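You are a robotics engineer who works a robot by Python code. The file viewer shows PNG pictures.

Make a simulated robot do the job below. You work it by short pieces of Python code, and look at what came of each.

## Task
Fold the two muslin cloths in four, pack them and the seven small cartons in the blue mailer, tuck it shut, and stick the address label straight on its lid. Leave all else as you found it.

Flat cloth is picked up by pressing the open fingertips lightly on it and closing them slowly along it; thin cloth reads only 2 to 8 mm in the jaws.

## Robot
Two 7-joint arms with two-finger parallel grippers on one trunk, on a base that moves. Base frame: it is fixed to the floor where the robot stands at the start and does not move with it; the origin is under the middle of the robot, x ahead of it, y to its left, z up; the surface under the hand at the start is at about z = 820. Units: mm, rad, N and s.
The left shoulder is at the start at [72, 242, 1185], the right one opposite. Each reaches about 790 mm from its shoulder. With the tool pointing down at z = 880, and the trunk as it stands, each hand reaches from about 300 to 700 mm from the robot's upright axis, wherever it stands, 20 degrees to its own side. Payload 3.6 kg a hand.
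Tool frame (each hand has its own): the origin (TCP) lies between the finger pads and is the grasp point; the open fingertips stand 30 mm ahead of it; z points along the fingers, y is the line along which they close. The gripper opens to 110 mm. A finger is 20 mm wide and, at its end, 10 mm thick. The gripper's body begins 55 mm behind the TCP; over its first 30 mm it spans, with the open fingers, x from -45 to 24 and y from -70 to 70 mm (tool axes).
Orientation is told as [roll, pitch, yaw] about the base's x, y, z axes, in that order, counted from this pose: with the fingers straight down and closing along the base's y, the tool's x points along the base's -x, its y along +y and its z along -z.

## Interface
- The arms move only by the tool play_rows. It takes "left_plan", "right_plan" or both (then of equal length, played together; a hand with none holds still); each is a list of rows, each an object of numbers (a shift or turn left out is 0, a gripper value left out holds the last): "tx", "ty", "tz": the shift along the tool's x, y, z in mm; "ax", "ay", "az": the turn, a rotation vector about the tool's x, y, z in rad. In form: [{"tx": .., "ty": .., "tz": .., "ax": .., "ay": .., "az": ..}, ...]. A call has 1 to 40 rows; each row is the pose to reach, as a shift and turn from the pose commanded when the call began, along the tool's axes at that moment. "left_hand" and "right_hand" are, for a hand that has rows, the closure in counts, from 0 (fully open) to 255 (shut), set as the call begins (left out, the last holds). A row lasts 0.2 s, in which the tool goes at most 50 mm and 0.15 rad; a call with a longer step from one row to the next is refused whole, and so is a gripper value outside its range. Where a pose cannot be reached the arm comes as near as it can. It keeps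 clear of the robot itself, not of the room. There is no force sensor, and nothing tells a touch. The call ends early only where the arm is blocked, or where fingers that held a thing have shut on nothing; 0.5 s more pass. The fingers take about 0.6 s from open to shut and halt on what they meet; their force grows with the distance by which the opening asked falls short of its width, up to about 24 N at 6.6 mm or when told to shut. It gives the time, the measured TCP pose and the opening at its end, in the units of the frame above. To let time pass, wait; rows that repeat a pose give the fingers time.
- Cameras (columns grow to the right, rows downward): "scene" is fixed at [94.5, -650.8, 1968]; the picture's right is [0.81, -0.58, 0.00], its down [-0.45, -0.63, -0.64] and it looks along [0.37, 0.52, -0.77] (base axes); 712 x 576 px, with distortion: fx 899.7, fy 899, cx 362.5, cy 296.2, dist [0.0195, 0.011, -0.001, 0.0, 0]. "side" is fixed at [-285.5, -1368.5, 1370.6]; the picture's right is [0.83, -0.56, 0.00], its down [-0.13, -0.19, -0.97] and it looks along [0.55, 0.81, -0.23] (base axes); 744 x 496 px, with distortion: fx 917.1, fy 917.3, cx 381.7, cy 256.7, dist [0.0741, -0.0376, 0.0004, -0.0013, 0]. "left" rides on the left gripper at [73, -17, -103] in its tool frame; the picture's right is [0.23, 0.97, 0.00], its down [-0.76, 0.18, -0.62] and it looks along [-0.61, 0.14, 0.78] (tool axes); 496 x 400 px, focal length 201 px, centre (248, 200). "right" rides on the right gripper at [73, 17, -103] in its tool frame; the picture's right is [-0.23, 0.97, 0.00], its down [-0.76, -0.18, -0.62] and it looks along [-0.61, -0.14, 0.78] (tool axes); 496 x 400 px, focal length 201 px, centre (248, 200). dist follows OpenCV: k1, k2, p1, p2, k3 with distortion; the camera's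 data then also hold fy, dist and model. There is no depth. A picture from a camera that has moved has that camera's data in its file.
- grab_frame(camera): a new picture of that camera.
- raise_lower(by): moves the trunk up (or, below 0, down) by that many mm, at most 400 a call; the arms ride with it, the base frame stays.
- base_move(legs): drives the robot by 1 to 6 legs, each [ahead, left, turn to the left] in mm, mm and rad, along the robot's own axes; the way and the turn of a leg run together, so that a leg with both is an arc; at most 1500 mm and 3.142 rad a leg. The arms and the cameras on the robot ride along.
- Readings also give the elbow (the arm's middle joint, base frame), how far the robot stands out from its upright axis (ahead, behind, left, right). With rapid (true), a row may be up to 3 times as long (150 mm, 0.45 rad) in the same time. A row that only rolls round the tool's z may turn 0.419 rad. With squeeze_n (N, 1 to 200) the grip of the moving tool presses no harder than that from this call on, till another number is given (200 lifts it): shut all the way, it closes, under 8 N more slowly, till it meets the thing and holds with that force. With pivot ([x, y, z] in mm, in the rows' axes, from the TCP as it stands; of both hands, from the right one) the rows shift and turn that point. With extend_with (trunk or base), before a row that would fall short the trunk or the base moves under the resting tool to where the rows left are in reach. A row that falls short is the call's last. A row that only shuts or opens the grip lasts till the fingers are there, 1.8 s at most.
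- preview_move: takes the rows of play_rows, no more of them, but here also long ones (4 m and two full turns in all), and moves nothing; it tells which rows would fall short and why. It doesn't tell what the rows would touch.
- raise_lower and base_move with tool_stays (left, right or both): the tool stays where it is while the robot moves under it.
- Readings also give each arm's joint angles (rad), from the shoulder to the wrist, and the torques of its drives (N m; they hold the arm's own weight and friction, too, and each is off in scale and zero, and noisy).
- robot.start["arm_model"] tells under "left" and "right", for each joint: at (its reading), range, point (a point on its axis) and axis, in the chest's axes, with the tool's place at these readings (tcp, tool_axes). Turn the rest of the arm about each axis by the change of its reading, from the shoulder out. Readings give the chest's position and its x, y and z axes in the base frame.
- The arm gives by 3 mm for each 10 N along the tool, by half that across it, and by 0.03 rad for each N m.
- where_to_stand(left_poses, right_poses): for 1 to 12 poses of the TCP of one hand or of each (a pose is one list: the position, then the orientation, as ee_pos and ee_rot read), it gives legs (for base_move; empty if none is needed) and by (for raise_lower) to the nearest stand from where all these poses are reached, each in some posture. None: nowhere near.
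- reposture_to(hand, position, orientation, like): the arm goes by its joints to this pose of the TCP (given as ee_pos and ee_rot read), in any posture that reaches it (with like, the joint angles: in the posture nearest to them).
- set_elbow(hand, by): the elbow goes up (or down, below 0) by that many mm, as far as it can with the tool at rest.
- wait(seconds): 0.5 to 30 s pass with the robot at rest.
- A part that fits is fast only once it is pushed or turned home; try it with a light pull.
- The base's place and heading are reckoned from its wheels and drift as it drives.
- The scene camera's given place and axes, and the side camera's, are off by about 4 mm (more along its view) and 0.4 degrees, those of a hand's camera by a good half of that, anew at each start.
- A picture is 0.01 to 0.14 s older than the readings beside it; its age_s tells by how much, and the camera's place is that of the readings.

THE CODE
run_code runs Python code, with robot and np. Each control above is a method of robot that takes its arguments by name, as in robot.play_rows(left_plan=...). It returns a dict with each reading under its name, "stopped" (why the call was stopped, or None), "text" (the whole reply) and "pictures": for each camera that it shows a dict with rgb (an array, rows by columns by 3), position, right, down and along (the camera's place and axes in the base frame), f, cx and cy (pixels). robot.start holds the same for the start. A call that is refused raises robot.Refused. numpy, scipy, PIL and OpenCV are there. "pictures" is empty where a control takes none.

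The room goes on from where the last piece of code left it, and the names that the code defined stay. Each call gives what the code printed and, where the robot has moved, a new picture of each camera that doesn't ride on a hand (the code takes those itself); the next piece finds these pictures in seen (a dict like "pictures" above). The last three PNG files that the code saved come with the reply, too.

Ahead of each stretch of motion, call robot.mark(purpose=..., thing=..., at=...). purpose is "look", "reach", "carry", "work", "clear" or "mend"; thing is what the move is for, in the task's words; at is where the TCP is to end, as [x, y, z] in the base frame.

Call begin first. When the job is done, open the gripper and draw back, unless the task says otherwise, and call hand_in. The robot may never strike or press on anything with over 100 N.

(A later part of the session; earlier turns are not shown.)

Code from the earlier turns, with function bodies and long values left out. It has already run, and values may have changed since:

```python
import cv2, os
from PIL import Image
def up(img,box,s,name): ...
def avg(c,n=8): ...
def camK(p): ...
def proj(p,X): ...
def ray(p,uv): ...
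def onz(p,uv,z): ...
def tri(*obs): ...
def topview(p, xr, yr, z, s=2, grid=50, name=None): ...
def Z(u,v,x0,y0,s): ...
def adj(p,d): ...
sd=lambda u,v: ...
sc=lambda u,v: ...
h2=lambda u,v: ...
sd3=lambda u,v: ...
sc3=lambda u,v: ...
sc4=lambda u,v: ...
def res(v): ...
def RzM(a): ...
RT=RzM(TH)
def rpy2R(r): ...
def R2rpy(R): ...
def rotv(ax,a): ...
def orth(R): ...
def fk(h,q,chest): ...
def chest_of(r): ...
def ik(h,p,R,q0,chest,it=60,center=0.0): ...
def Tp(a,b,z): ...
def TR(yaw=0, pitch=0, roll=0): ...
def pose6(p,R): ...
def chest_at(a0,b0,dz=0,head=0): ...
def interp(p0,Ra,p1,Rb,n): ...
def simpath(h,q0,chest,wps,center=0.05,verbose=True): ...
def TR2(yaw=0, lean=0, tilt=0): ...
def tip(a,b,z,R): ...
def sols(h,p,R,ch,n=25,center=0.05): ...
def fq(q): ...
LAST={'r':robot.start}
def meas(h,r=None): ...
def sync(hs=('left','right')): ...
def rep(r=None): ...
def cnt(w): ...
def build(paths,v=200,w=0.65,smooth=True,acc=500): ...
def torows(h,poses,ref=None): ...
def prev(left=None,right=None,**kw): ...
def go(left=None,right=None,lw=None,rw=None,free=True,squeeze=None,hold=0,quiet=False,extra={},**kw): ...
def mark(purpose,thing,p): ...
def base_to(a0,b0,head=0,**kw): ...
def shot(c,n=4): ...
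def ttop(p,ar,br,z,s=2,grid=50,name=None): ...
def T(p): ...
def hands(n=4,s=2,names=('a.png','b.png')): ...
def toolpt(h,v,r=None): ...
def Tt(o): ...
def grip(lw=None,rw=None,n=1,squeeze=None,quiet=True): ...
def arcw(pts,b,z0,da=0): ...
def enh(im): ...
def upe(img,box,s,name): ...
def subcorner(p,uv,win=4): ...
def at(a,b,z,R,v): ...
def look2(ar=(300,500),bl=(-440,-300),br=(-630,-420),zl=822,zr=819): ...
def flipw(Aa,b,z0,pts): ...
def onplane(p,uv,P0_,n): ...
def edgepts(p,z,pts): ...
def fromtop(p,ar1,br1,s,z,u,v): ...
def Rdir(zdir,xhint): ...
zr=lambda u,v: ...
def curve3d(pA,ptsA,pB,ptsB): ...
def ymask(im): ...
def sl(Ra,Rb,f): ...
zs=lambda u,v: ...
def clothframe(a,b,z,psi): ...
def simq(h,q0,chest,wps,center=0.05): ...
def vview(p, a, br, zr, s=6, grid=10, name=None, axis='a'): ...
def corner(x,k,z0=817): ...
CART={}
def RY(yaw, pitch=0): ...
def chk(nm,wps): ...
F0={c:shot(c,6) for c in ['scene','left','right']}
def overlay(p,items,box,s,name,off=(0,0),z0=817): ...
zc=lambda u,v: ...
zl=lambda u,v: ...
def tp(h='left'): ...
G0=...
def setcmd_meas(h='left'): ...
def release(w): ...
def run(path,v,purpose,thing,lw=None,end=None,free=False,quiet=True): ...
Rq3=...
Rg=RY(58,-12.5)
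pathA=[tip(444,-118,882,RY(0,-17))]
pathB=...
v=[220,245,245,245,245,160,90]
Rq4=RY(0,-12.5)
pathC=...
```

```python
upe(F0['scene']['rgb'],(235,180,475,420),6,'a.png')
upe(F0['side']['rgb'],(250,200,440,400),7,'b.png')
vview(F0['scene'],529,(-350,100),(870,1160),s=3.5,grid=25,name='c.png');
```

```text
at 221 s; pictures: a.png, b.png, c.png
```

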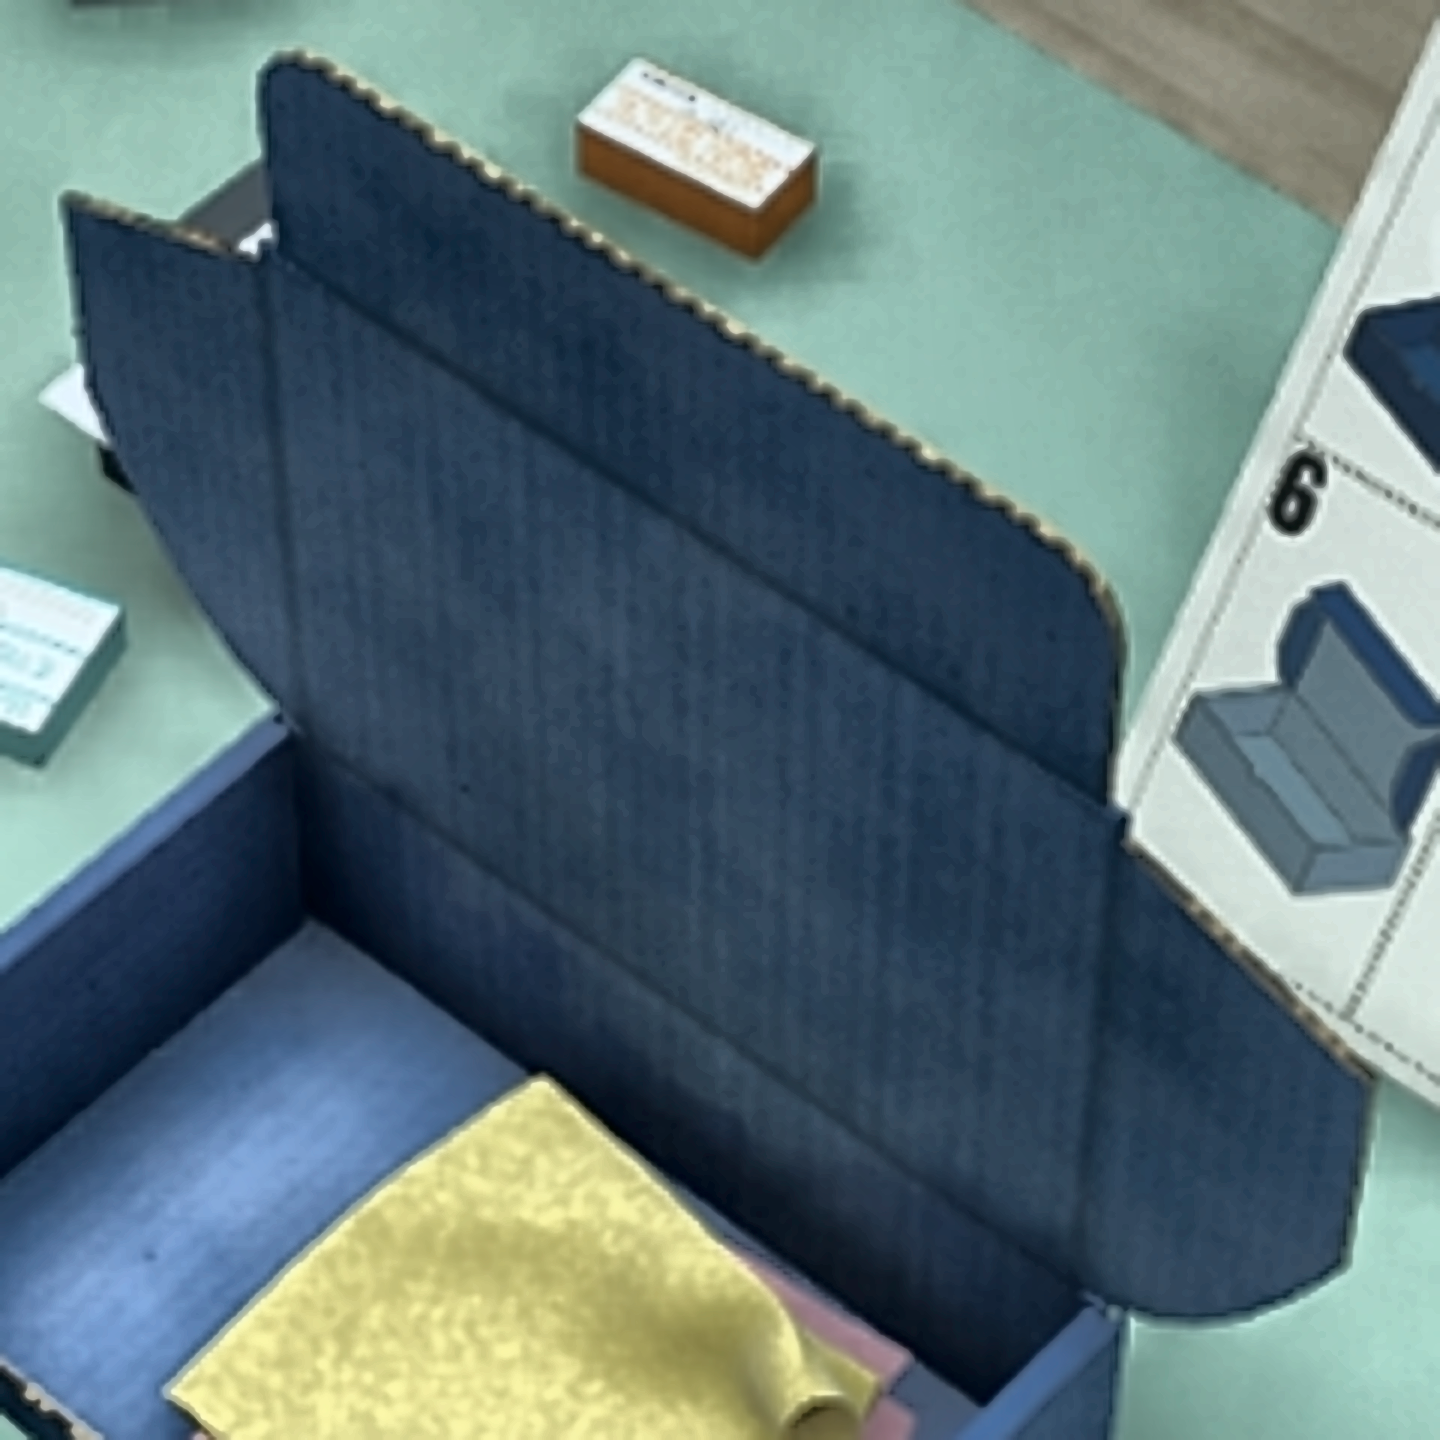

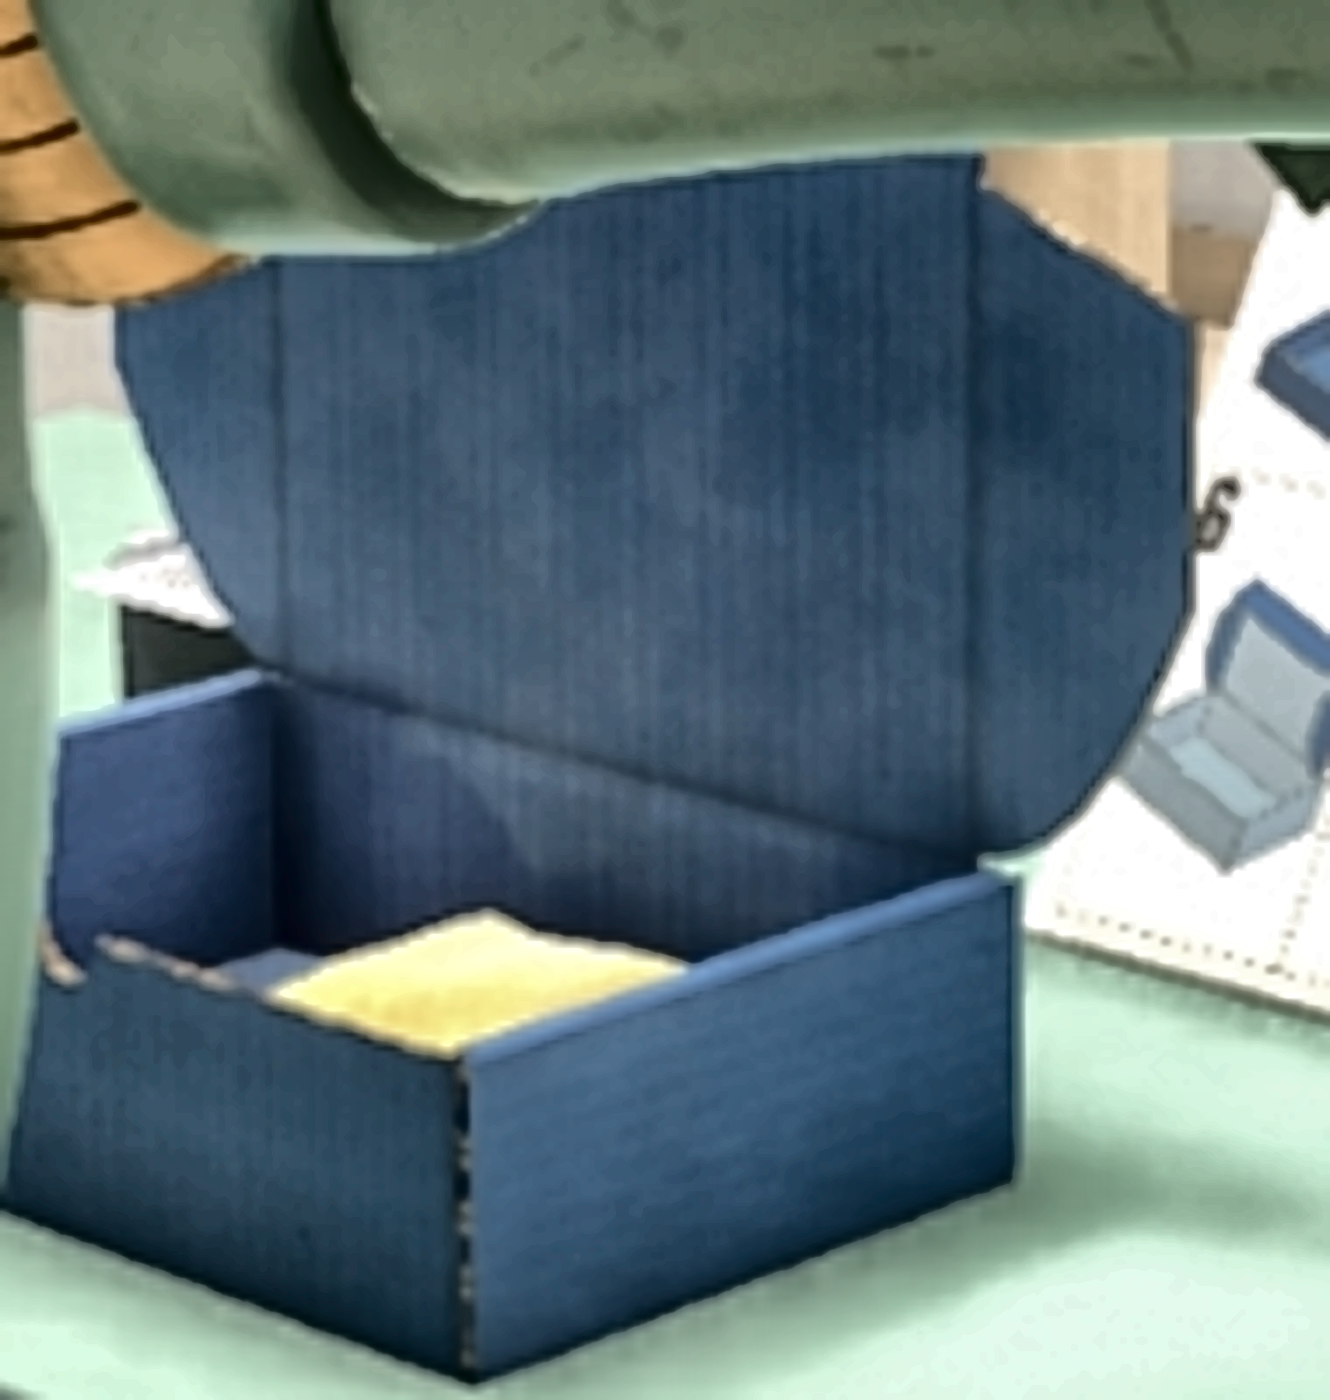

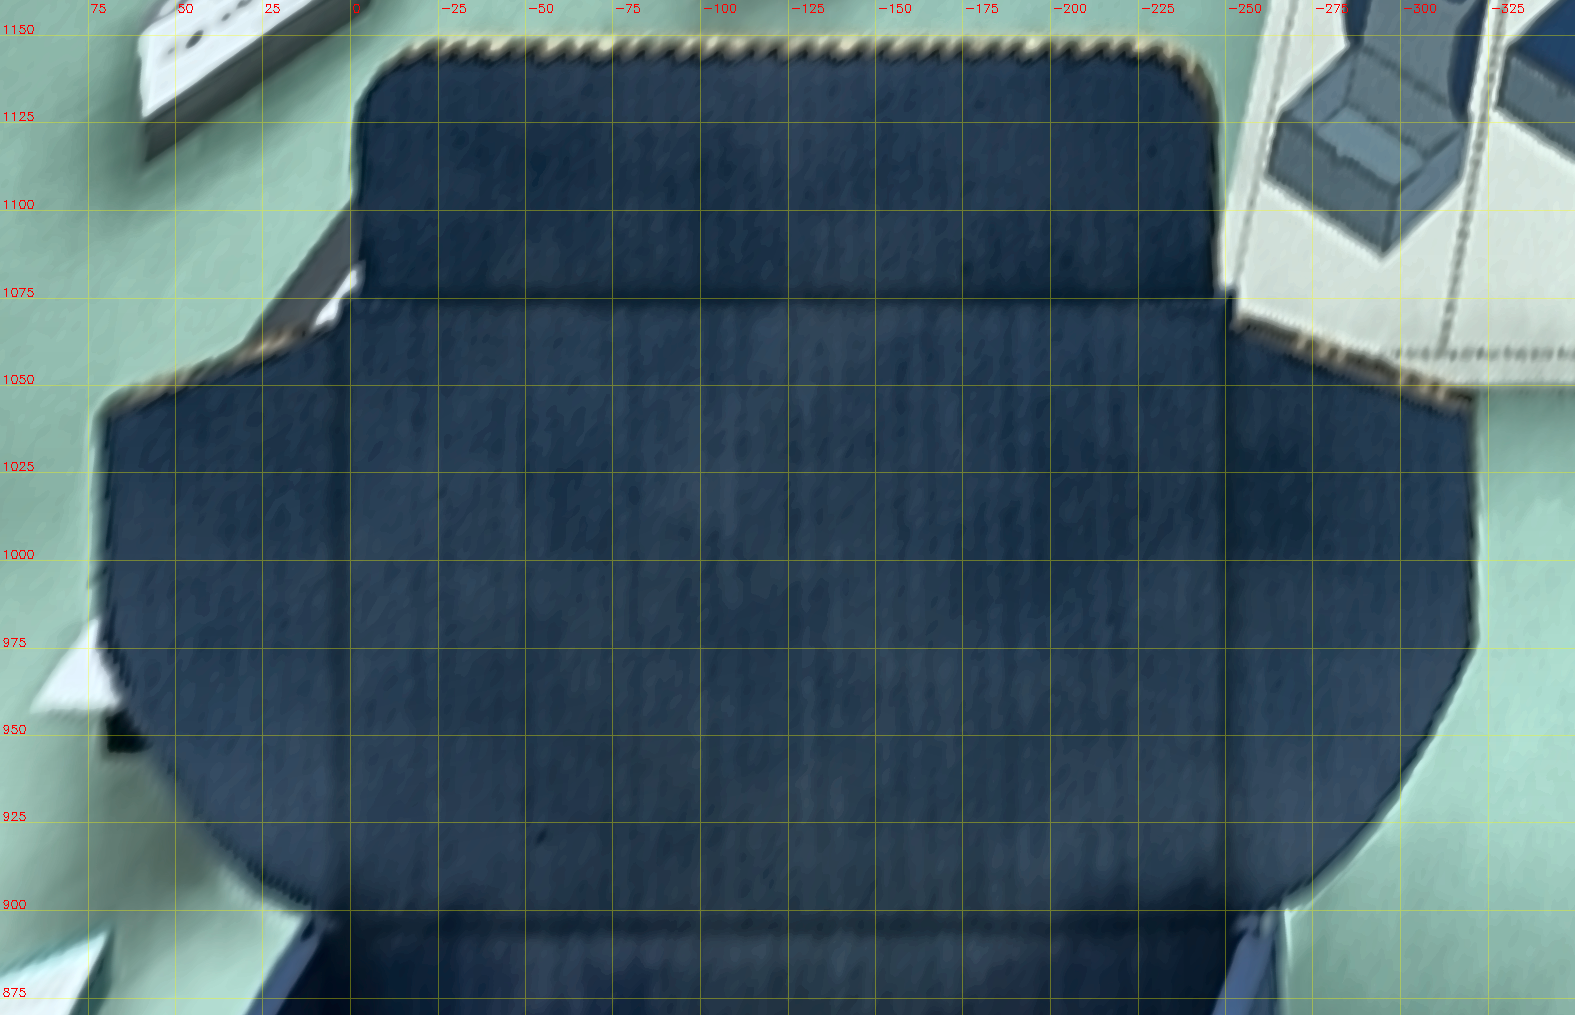

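```python
zc=lambda u,v: Z(u,v,235,180,6); zs=lambda u,v: Z(u,v,250,200,7)
for nm,c,s in [('R top outer',(1373,1078),(1192,322)),('R low outer',(1348,1265),(1192,608)),('R slant start',(1128,845),(983,188)),('hinge R',(1083,1293),(970,862)),('hinge L',(298,738),(283,680)),('L low outer',(84,385),(116,362))]:
    print(nm,Tt(tri((F0['scene'],zc(*c)),(F0['side'],zs(*s)))))
zl=lambda u,v: Z(u,v,0,0,3)
for nm,uv,z in [('FL top outer',(1082,274),896),('FL inner',(1034,284),896)]:
    print(nm,T(onz(G0['left'],zl(*uv),z)))
ttop(G0['left'],(330,400),(-280,30),896,s=5,grid=10,name='a.png')
ttop(F0['scene'],(320,560),(-290,40),896,s=4,grid=10,name='b.png');
```

```text
R top outer (array([ 530. , -319.4, 1043.8]), array([0.3, 0.3]))
R low outer (array([ 529.8, -320.7,  974.8]), array([0.6, 0.6]))
R slant start (array([ 529.7, -252.8, 1066.6]), array([0.1, 0.1]))
hinge R (array([ 526.7, -253.2,  898.5]), array([1.1, 1.1]))
hinge L (array([527.1,   2.5, 895.8]), array([0.4, 0.4]))
L low outer (array([531.6,  74.5, 972.6]), array([0.8, 0.8]))
FL top outer [340.8  17.7 896. ]
FL inner [345.    8.4 896. ]
at 221 s; pictures: a.png, b.png
```

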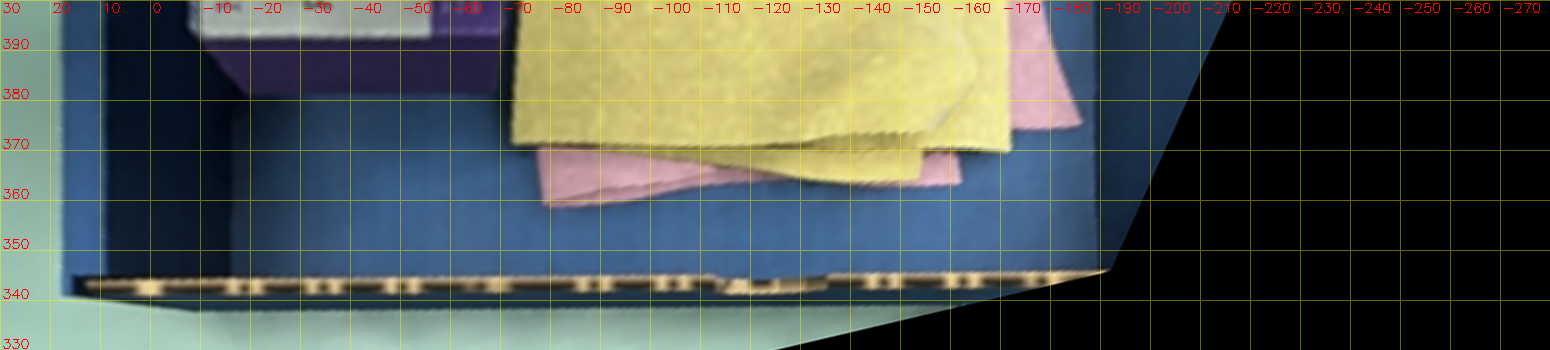

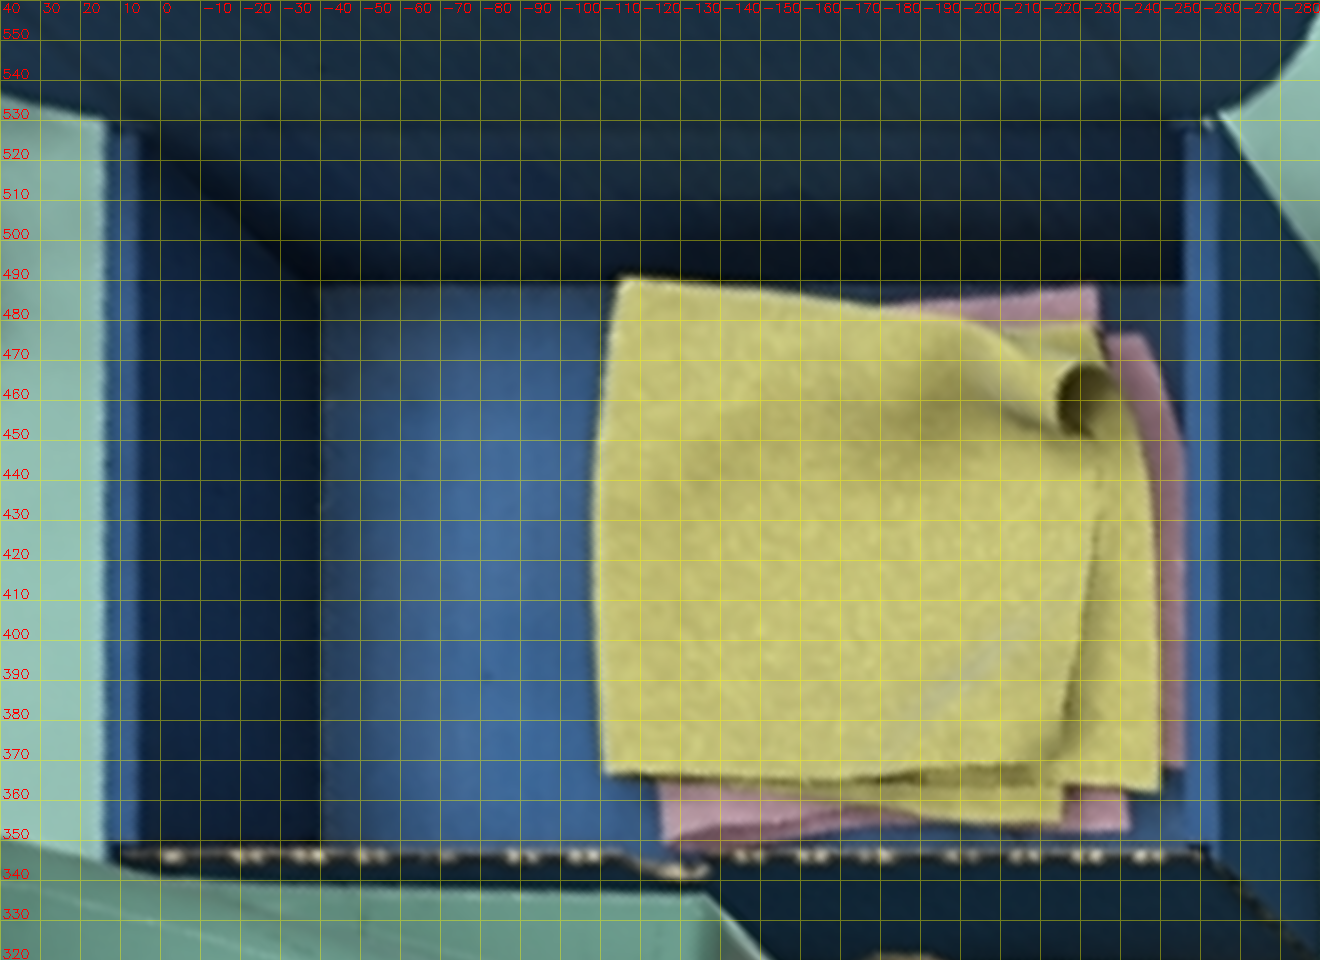

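```python
def about(pose,axis,point,ang):
    # turn a pose about an axis (table frame) through a point (table frame)
    Rm=RT@rotv(np.array(axis,float),np.radians(ang))@RT.T; P=Tp(*point)
    return (P+Rm@(pose[0]-P),Rm@pose[1])
def trace(h,q,ch,wps,nm=''):
    q=np.array(q)
    for wp in wps:
        q,w,m,pts=simq(h,q,ch,[wp]); print(nm,h,'tip',np.round(T(wp[0]+30*wp[1][:,2])),fq(q),'e%.0f m%.2f'%(w,m),'elbow',np.round(T(pts[3])),'wrist',np.round(T(pts[5])))
    return q
r=LAST['r']; ch=chest_at(15,-128)
Rt=TR2(-90,-75); g=tip(529,-15,1119,Rt)
q=trace('left',r['left_joint angles'],ch,[tip(360,-60,960,RY(-10,-3)),tip(450,60,1070,TR2(-60,-45)),tip(529,25,1130,Rt),g]+[about(g,[0,1,0],(529,0,1075),-b) for b in (45,90,135)],'tuck')
Rl=TR2(-90,-38); gl=tip(529,53,990,Rl)
q=trace('left',q,ch,[tip(480,90,1060,TR2(-90,-60,-70)),tip(529,100,1050,Rl),gl]+[about(gl,[0,0,1],(529,3,0),b) for b in (45,90,115,130)],'side')
Rr=TR2(-90,38); gr=tip(529,-303,990,Rr)
q=trace('right',r['right_joint angles'],ch,[tip(529,-350,1050,Rr),gr]+[about(gr,[0,0,1],(529,-253,0),-b) for b in (45,90,115,130)],'side')
```

```text
tuck left tip [360. -60. 960.]  1.86  0.46 -1.73  2.25  2.08 -1.70  2.13 e0 m0.26 elbow [ 379.  227. 1223.] wrist [ 349.  -58. 1180.]
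tuck left tip [ 450.   60. 1070.]  1.45  1.18 -1.11  1.98  2.54 -1.47  0.13 e0 m0.18 elbow [ 231.  392. 1160.] wrist [ 450.  216. 1226.]
tuck left tip [ 529.   25. 1130.]  1.08  0.83 -0.59  1.61  2.69 -1.53 -0.54 e0 m0.17 elbow [ 281.  334. 1072.] wrist [ 529.  237. 1187.]
tuck left tip [ 529.  -15. 1119.]  0.97  0.63 -0.41  1.66  2.48 -1.62 -0.37 e0 m0.21 elbow [ 297.  288. 1029.] wrist [ 529.  197. 1176.]
tuck left tip [ 498.  -15. 1106.]  0.65  0.49 -0.09  1.97  2.20 -1.58 -1.00 e0 m0.42 elbow [247. 260. 958.] wrist [ 458.  198. 1146.]
tuck left tip [ 485.  -15. 1075.]  0.41  0.26  0.10  2.03  2.15 -1.61 -1.90 e0 m0.48 elbow [195. 197. 903.] wrist [ 428.  198. 1075.]
tuck left tip [ 498.  -15. 1044.]  0.43 -0.01  0.27  1.80  2.32 -1.93 -2.78 e0 m0.22 elbow [202. 119. 893.] wrist [ 458.  198. 1004.]
side left tip [ 480.   90. 1060.]  0.26  0.50  0.31  2.12  2.14 -1.57 -1.52 e0 m0.37 elbow [148. 272. 921.] wrist [ 377.  281. 1098.]
side left tip [ 529.  100. 1050.]  1.25  0.89 -0.74  1.61  2.49 -1.99 -0.24 e0 m0.38 elbow [ 287.  344. 1108.] wrist [ 529.  235. 1223.]
side left tip [529.  53. 990.]  1.15  0.82 -0.81  1.66  2.29 -1.79 -0.32 e0 m0.40 elbow [ 291.  329. 1080.] wrist [ 529.  188. 1163.]
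side left tip [494.  38. 990.]  1.06  1.02 -0.88  2.25  1.59 -1.45  0.73 e0 m0.26 elbow [ 245.  368. 1088.] wrist [ 398.  134. 1163.]
side left tip [479.   3. 990.]  1.41  0.68 -1.34  2.38  1.54 -2.22  2.31 e0 m0.12 elbow [ 339.  288. 1112.] wrist [ 344.    3. 1163.]
side left tip [484. -18. 990.]  1.94  0.37 -1.87  2.17  1.81 -2.08  2.95 e0 m0.05 elbow [ 384.  201. 1245.] wrist [ 361.  -75. 1163.]
side left tip [491. -29. 990.]  2.29  0.06 -2.20  1.98  1.97 -1.63  2.98 e2 m0.02 elbow [ 361.  111. 1341.] wrist [ 387. -116. 1163.]
side right tip [ 529. -350. 1050.]  1.82  1.03 -1.59  1.61 -1.40  1.52 -1.49 e0 m0.46 elbow [ 274. -621. 1203.] wrist [ 529. -486. 1223.]
side right tip [ 529. -303.  990.]  1.63  0.95 -1.52  1.67 -1.47  1.35 -1.36 e0 m0.84 elbow [ 293. -606. 1169.] wrist [ 529. -439. 1163.]
side right tip [ 494. -288.  990.]  1.60  1.11 -1.51  2.26 -2.22  1.12  0.15 e0 m0.26 elbow [ 253. -635. 1167.] wrist [ 398. -384. 1163.]
side right tip [ 479. -253.  990.]  1.87  0.66 -1.81  2.37 -2.82  1.81  1.22 e0 m0.04 elbow [ 351. -537. 1218.] wrist [ 344. -253. 1163.]
side right tip [ 484. -232.  990.]  2.12  0.29 -2.04  2.16 -2.51  1.82  1.75 e0 m0.07 elbow [ 375. -432. 1295.] wrist [ 361. -175. 1163.]
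side right tip [ 491. -221.  990.]  2.17  0.13 -2.09  1.97 -2.31  1.83  1.91 e0 m0.38 elbow [ 376. -384. 1309.] wrist [ 387. -134. 1163.]
at 221 s; pictures: none, as the robot has not moved
```

```python
mark('clear','black carton',Tp(440,-20,990))
grip(lw=76,n=1)
run([tip(410,-120,882,RY(0,-9)),tip(425,-85,930,RY(-4,-3)),tip(452,0,975,TR2(-18,-8))],[150,220,220],None,'black')
H0={c:shot(c,6) for c in ['scene','side','left']}
up(H0['left']['rgb'],(0,0,496,280),3,'a.png'); upe(H0['scene']['rgb'],(180,280,480,530),5,'b.png')
mark('reach','tuck flap of the mailer',Tp(383,5,1005))
base_to(15,-128)
```

```text
t 221.5 w 76.3 30.1 None
black None t 223.4 tip [451.1  -1.1 975.3] dev [-0.8 -1.1  0.3] w 76.3 elbow [ 402.3  315.6 1191. ] q  1.75  0.83 -1.57  2.31  2.14 -1.73  1.71
base [  22.  -125.4    0. ] -0.10844960955647787
t 224.8 stopped: None
left  tcp [ 383.7   15.5 1004.5] tip [383.7  11.4 974.8] w 76.3 q  1.75  0.83 -1.57  2.31  2.14 -1.73  1.72 elbow [ 327.8  325.7 1191.9] dev [0. 0. 0.] [-0.  0.  0.]
right tcp [ 411.9 -498.9 1005. ] tip [ 411.9 -499.1  975. ] w 30.1 q  2.31  1.36 -2.19  2.13 -2.05  1.78 -2.18 elbow [ 177.4 -667.  1220. ] dev [0. 0. 0.] [-0.  0.  0.]
at 225 s; pictures: scene, side, a.png, b.png
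```

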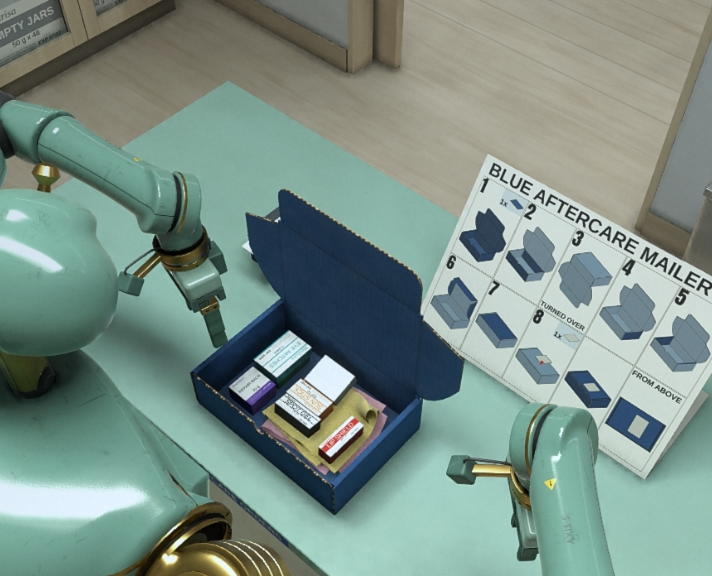

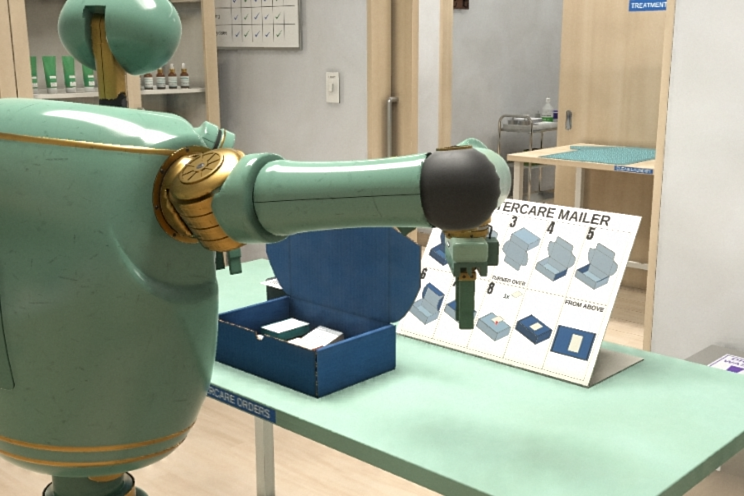

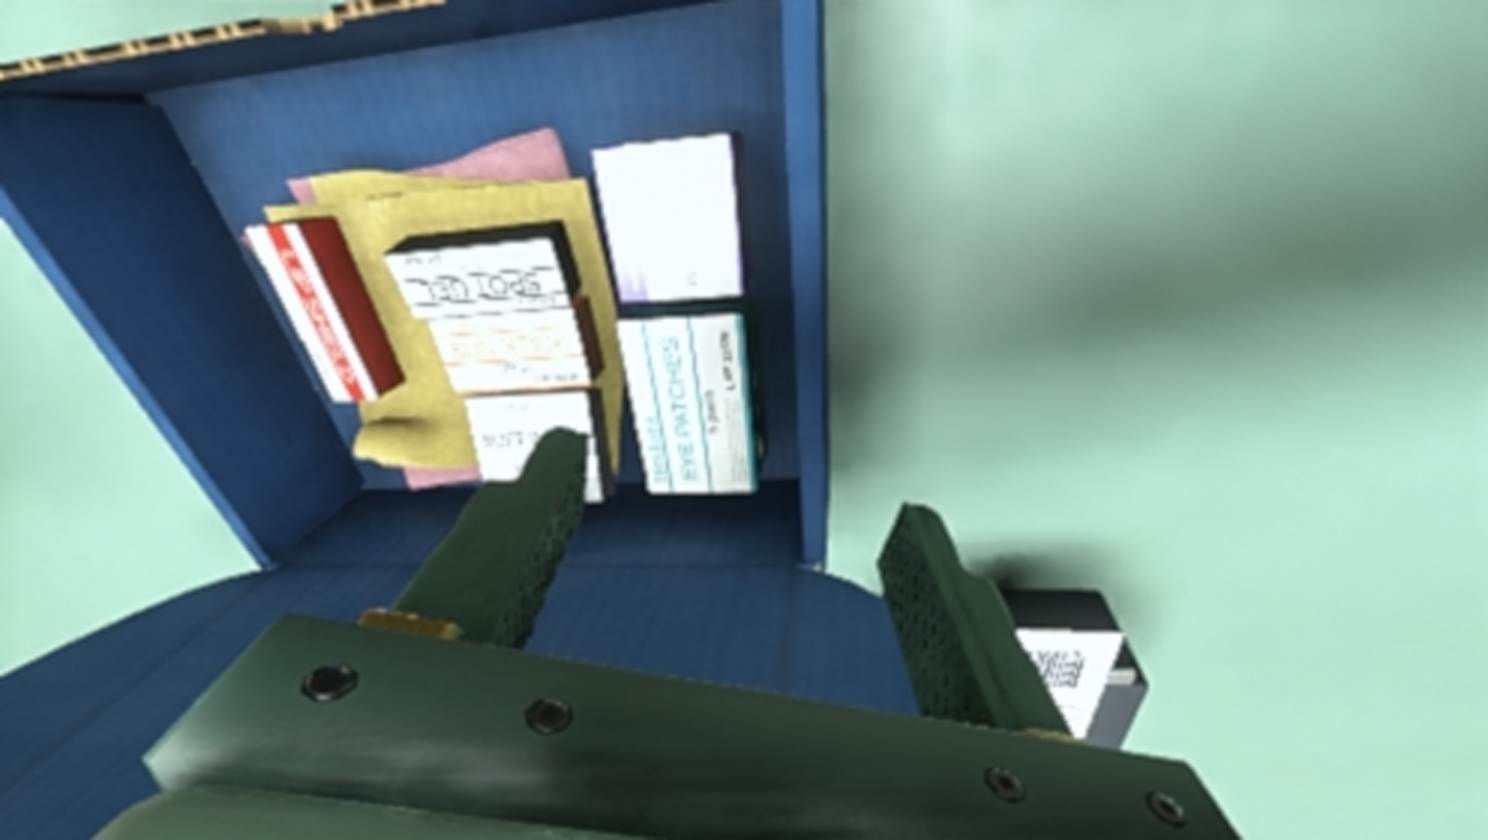

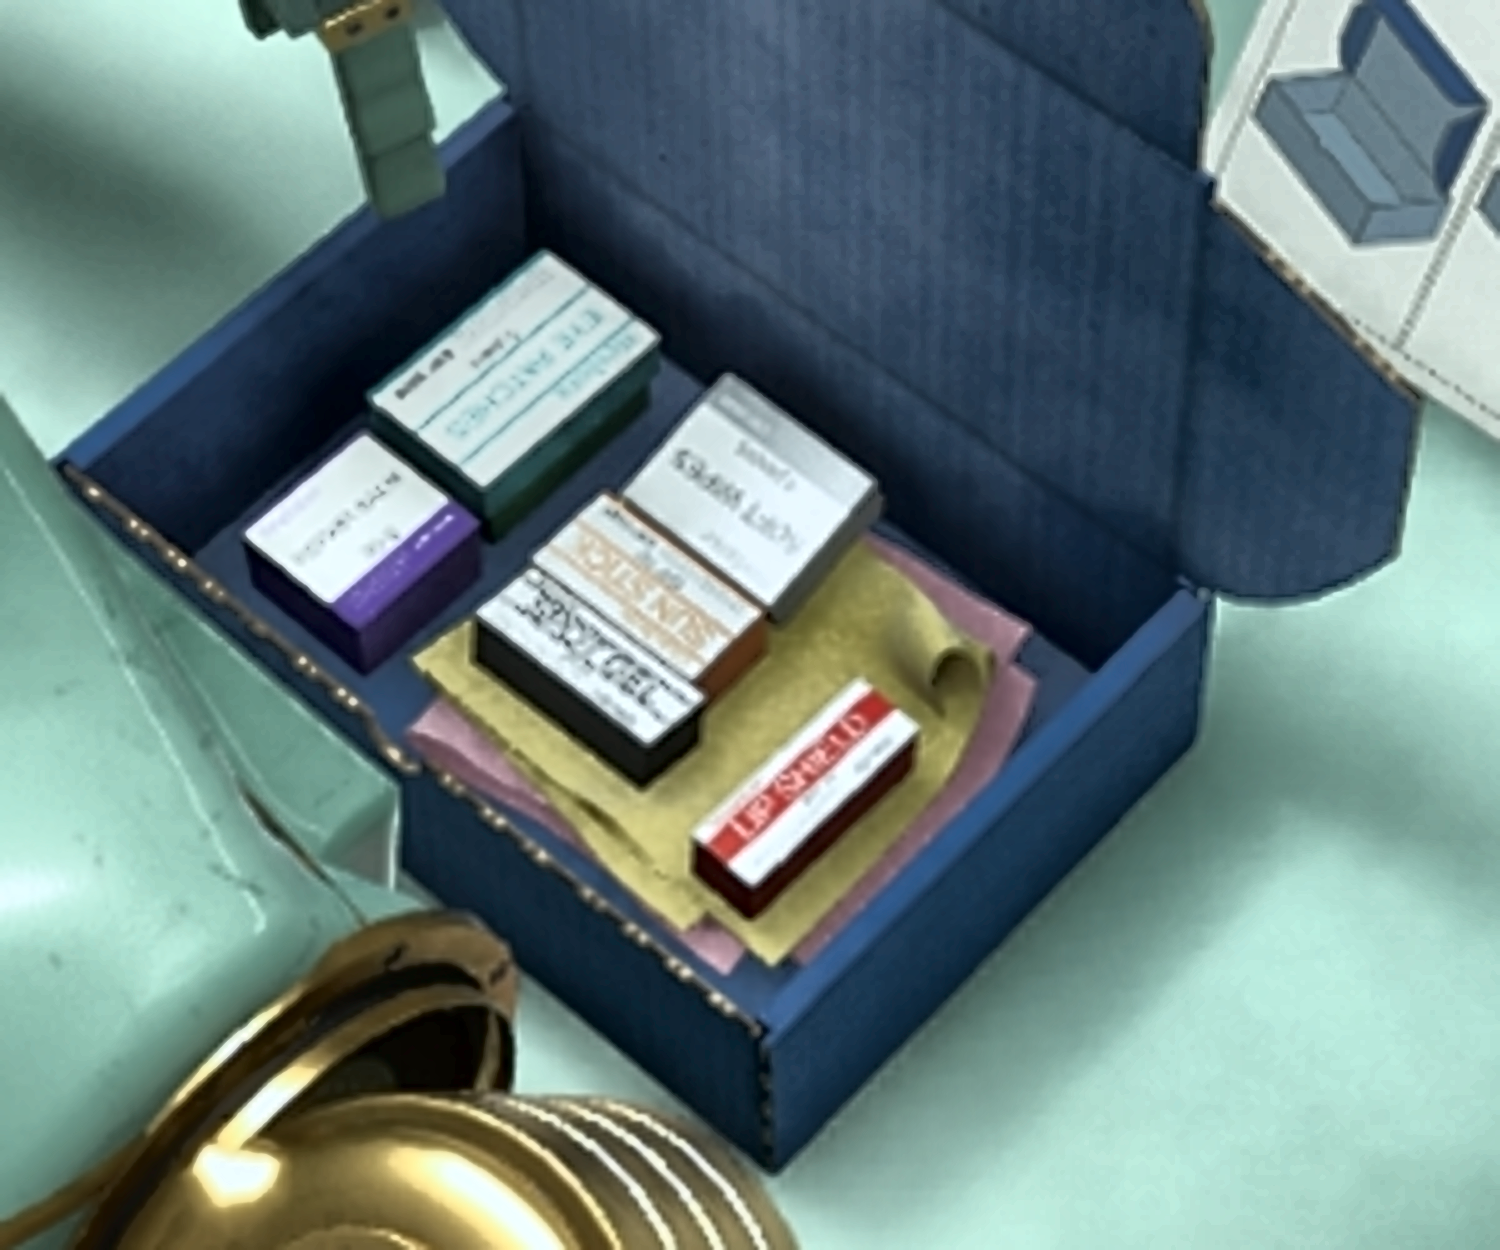

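```python
BX=dict(da=0,db=0,dz=0,yaw=0,al=0,fl=0,fr=0,be=0)
HZ=895.5; HA=529; BL=3; BR=-253; LL=179.5; TW=68.5
def boxlines(**kw):
    p=dict(BX); p.update(kw); al,fl,fr,be=[np.radians(p[k]) for k in('al','fl','fr','be')]
    u=np.array([-np.sin(al),0,np.cos(al)]); n=np.array([-np.cos(al),0,-np.sin(al)]); eb_=np.array([0,1.,0]); H=np.array([HA,0,HZ])
    lid=lambda s,b,o=0: H+u*s+eb_*b+n*o
    L={}
    L['rim']=[(344.5,14.5,896),(530.5,14.5,896),(530.5,-265,896),(344.5,-265,896),(344.5,14.5,896)]
    L['inner']=[(348,5.5,896),(527,5.5,896),(527,-256,896),(348,-256,896),(348,5.5,896)]
    L['foot']=[(344.5,14.5,817),(530.5,14.5,817),(530.5,-265,817),(344.5,-265,817),(344.5,14.5,817)]
    L['lid']=[lid(0,BL),lid(LL,BL),lid(LL,BR),lid(0,BR)]
    prof=[(0,2),(10,5),(22,12),(35,24),(47,40),(58,58),(68,79.5),(68,148),(0,171)]
    L['fl']=[lid(s,BL+r*np.cos(fl),r*np.sin(fl)) for r,s in prof]
    L['fr']=[lid(s,BR-r*np.cos(fr),r*np.sin(fr)) for r,s in prof]
    tp_=[(-3,0),(-3,49),(-9,63),(-23,TW),(-227,TW),(-241,63),(-247,49),(-247,0)]
    L['tuck']=[lid(LL+r*np.cos(be),b,r*np.sin(be)) for b,r in tp_]
    c=np.array([437.5,-125,0]); Rz=RzM(np.radians(p['yaw']))
    return {k:(np.array(v,float)-c)@Rz.T+c+[p['da'],p['db'],p['dz']] for k,v in L.items()}
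def boxov(pic,box,s,name,keys=None,e=True,**kw):
    x0,y0,x1,y1=box; im=(upe if e else up)(pic['rgb'],box,s,name).copy()
    for k,X in boxlines(**kw).items():
        if keys and k not in keys: continue
        for A,B in zip(X[:-1],X[1:]):
            P=np.linspace(A,B,12); uv=proj(pic,P@RT.T); q=((uv-[x0,y0]+.5)*s-.5)
            for a_,b_ in zip(q[:-1],q[1:]):
                if max(np.abs(a_).max(),np.abs(b_).max())<4000: cv2.line(im,tuple(int(round(v)) for v in a_),tuple(int(round(v)) for v in b_),(255,60,60),1,cv2.LINE_AA)
    Image.fromarray(im).save(name); return im
H1={c:shot(c,6) for c in ['scene','side','left','right']}
boxov(H1['scene'],(180,180,480,530),4,'a.png'); boxov(H1['left'],(0,0,496,280),3,'b.png'); boxov(H1['side'],(200,200,440,400),6,'c.png');
```

```text
at 225 s; pictures: a.png, b.png, c.png
```

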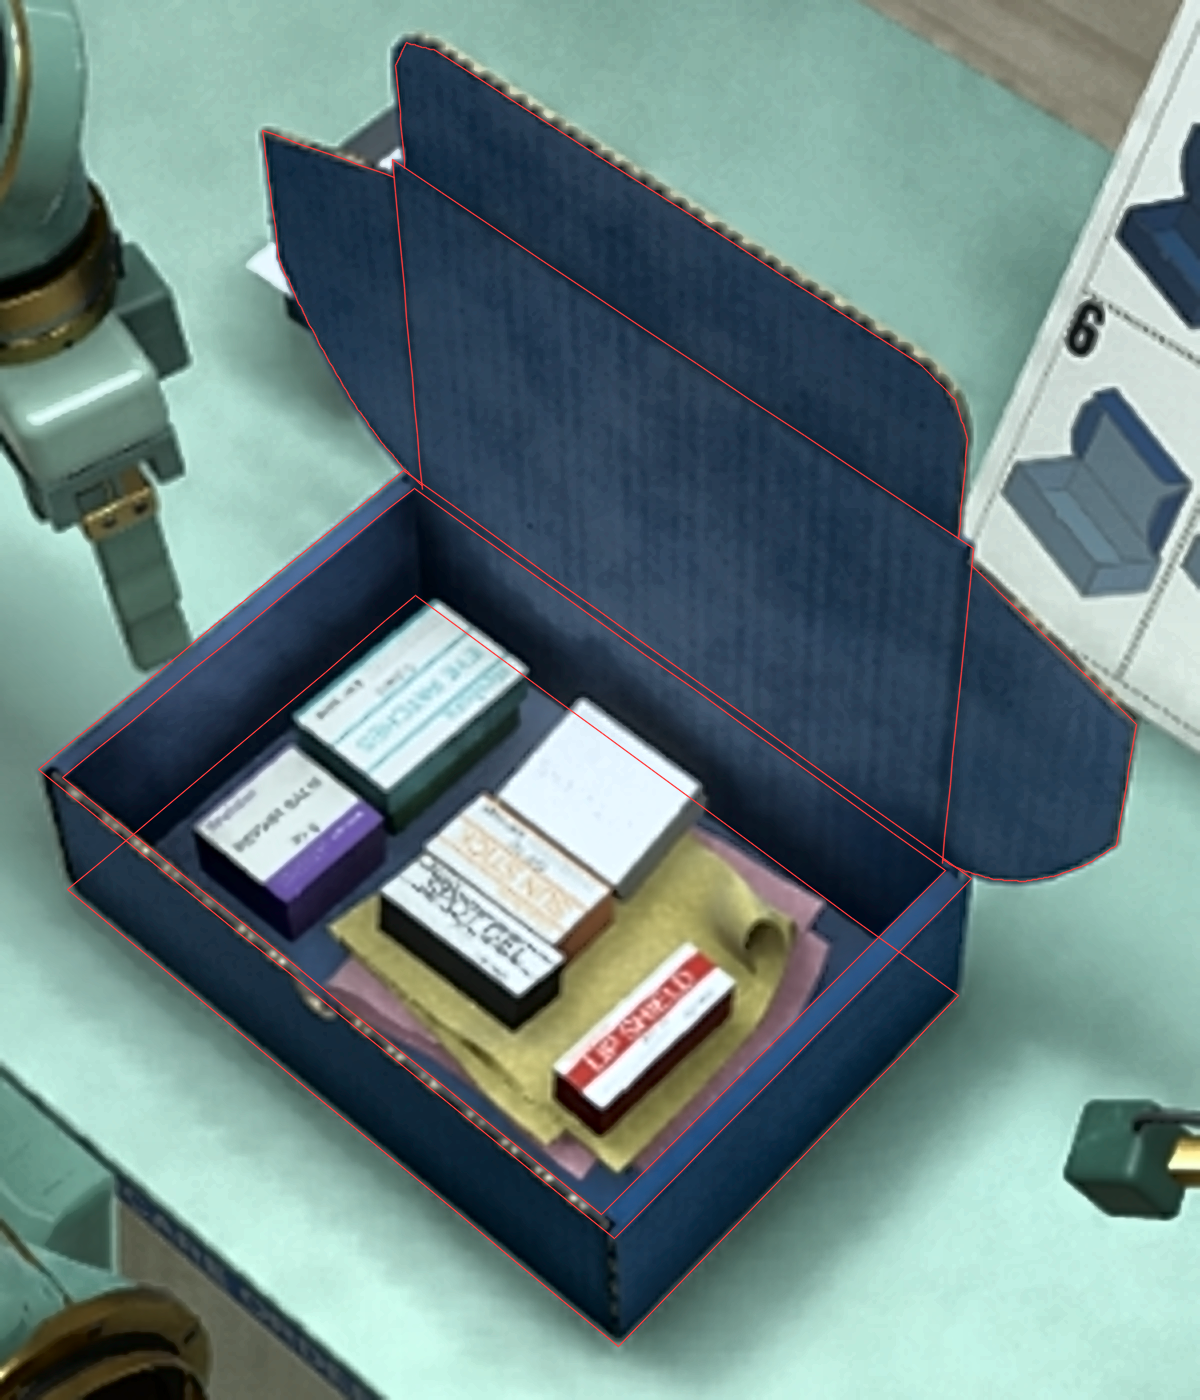

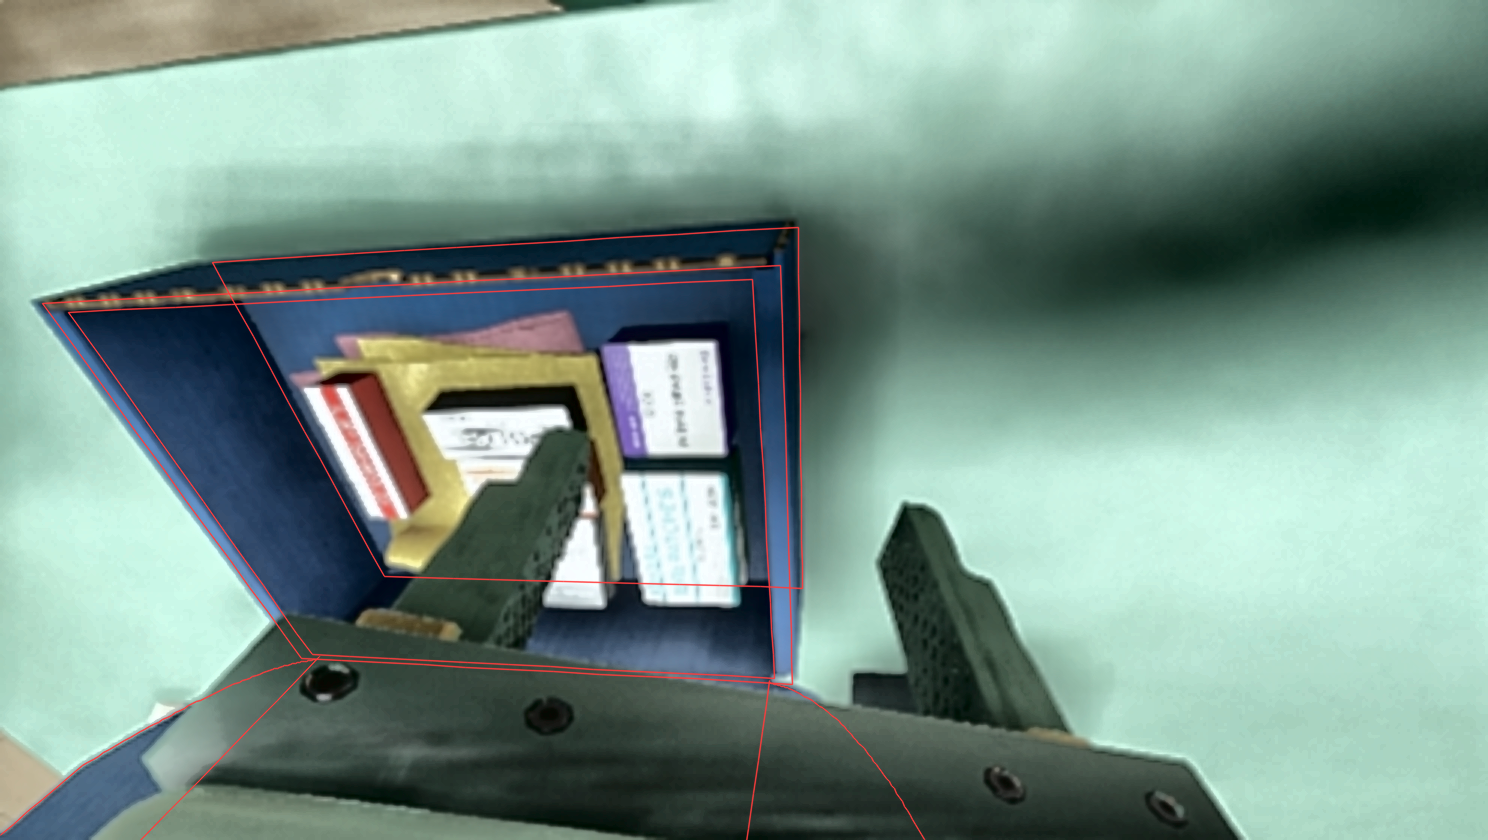

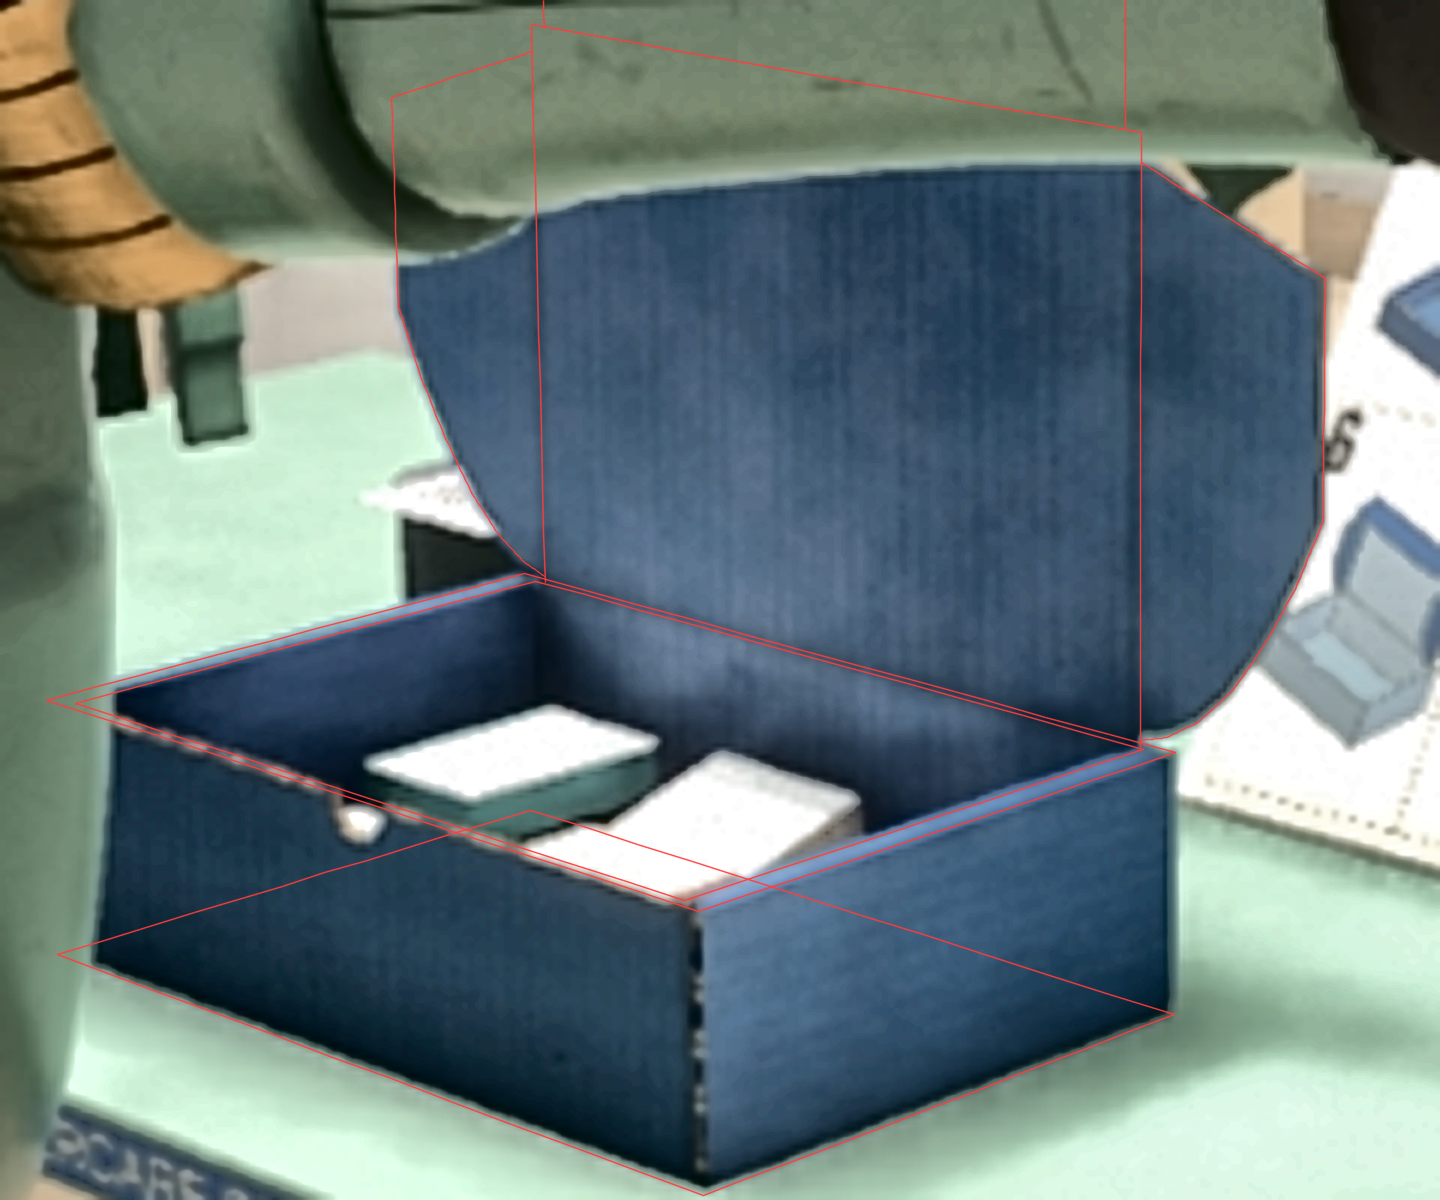

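```python
sync()
Rt=TR2(-90,-75); Rr=TR2(-90,38)
Lp=[tip(440,60,1060,TR2(-55,-40)),tip(505,48,1125,TR2(-84,-69)),tip(527,18,1128,Rt)]
Rp=[tip(470,-440,1020,TR2(-68,18)),tip(518,-362,1052,TR2(-86,34)),tip(528,-341,1039,Rr)]
g=tip(527,-15,1119,Rt)
print(prev(left=Lp+[g]+[about(g,[0,1,0],(527,0,1075),-b) for b in (45,90,135)]))
if prev(left=Lp,right=Rp,v=[220,200,110]):
    mark('reach','tuck flap of the mailer',Lp[-1][0])
    go(left=Lp,right=Rp,lw=30,rw=30,v=[220,200,110],free=False)
    H2={c:shot(c,6) for c in ['scene','side','left','right']}
    boxov(H2['left'],(0,0,496,280),3,'a.png'); boxov(H2['right'],(0,0,496,280),3,'b.png'); boxov(H2['scene'],(180,120,520,450),4,'c.png')
```

```text
rows 34 | left hand would fall short: row 32, 33, 34 (row 32: joint 5 at its end (1 is at the shoulder); short by 2.0 mm and 2.129 rad; another posture of the arm reaches the last pose; with extend_with the robot looks for a place from which the rows are in reach)
False
rows 15 | every row is in reach
t 228.3 stopped: None
left  tcp [ 526.2   47.1 1135.4] tip [ 526.1   18.1 1127.8] w 30.6 q  1.15  0.92 -0.76  1.68  2.75 -1.38 -0.65 elbow [ 279.4  352.3 1092. ] dev [-0.8  0.2 -0.4] [-0.3 -0.1 -0.1]
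right tcp [ 527.9 -358.5 1063.1] tip [ 527.9 -340.1 1039.4] w 30.1 q  2.00  1.02 -1.87  1.67 -1.23  1.36 -1.48 elbow [ 275.9 -618.9 1229. ] dev [-0.1  0.9  0.5] [-0.2  0.1 -0.1]
at 228 s; pictures: scene, side, a.png, b.png, c.png
```

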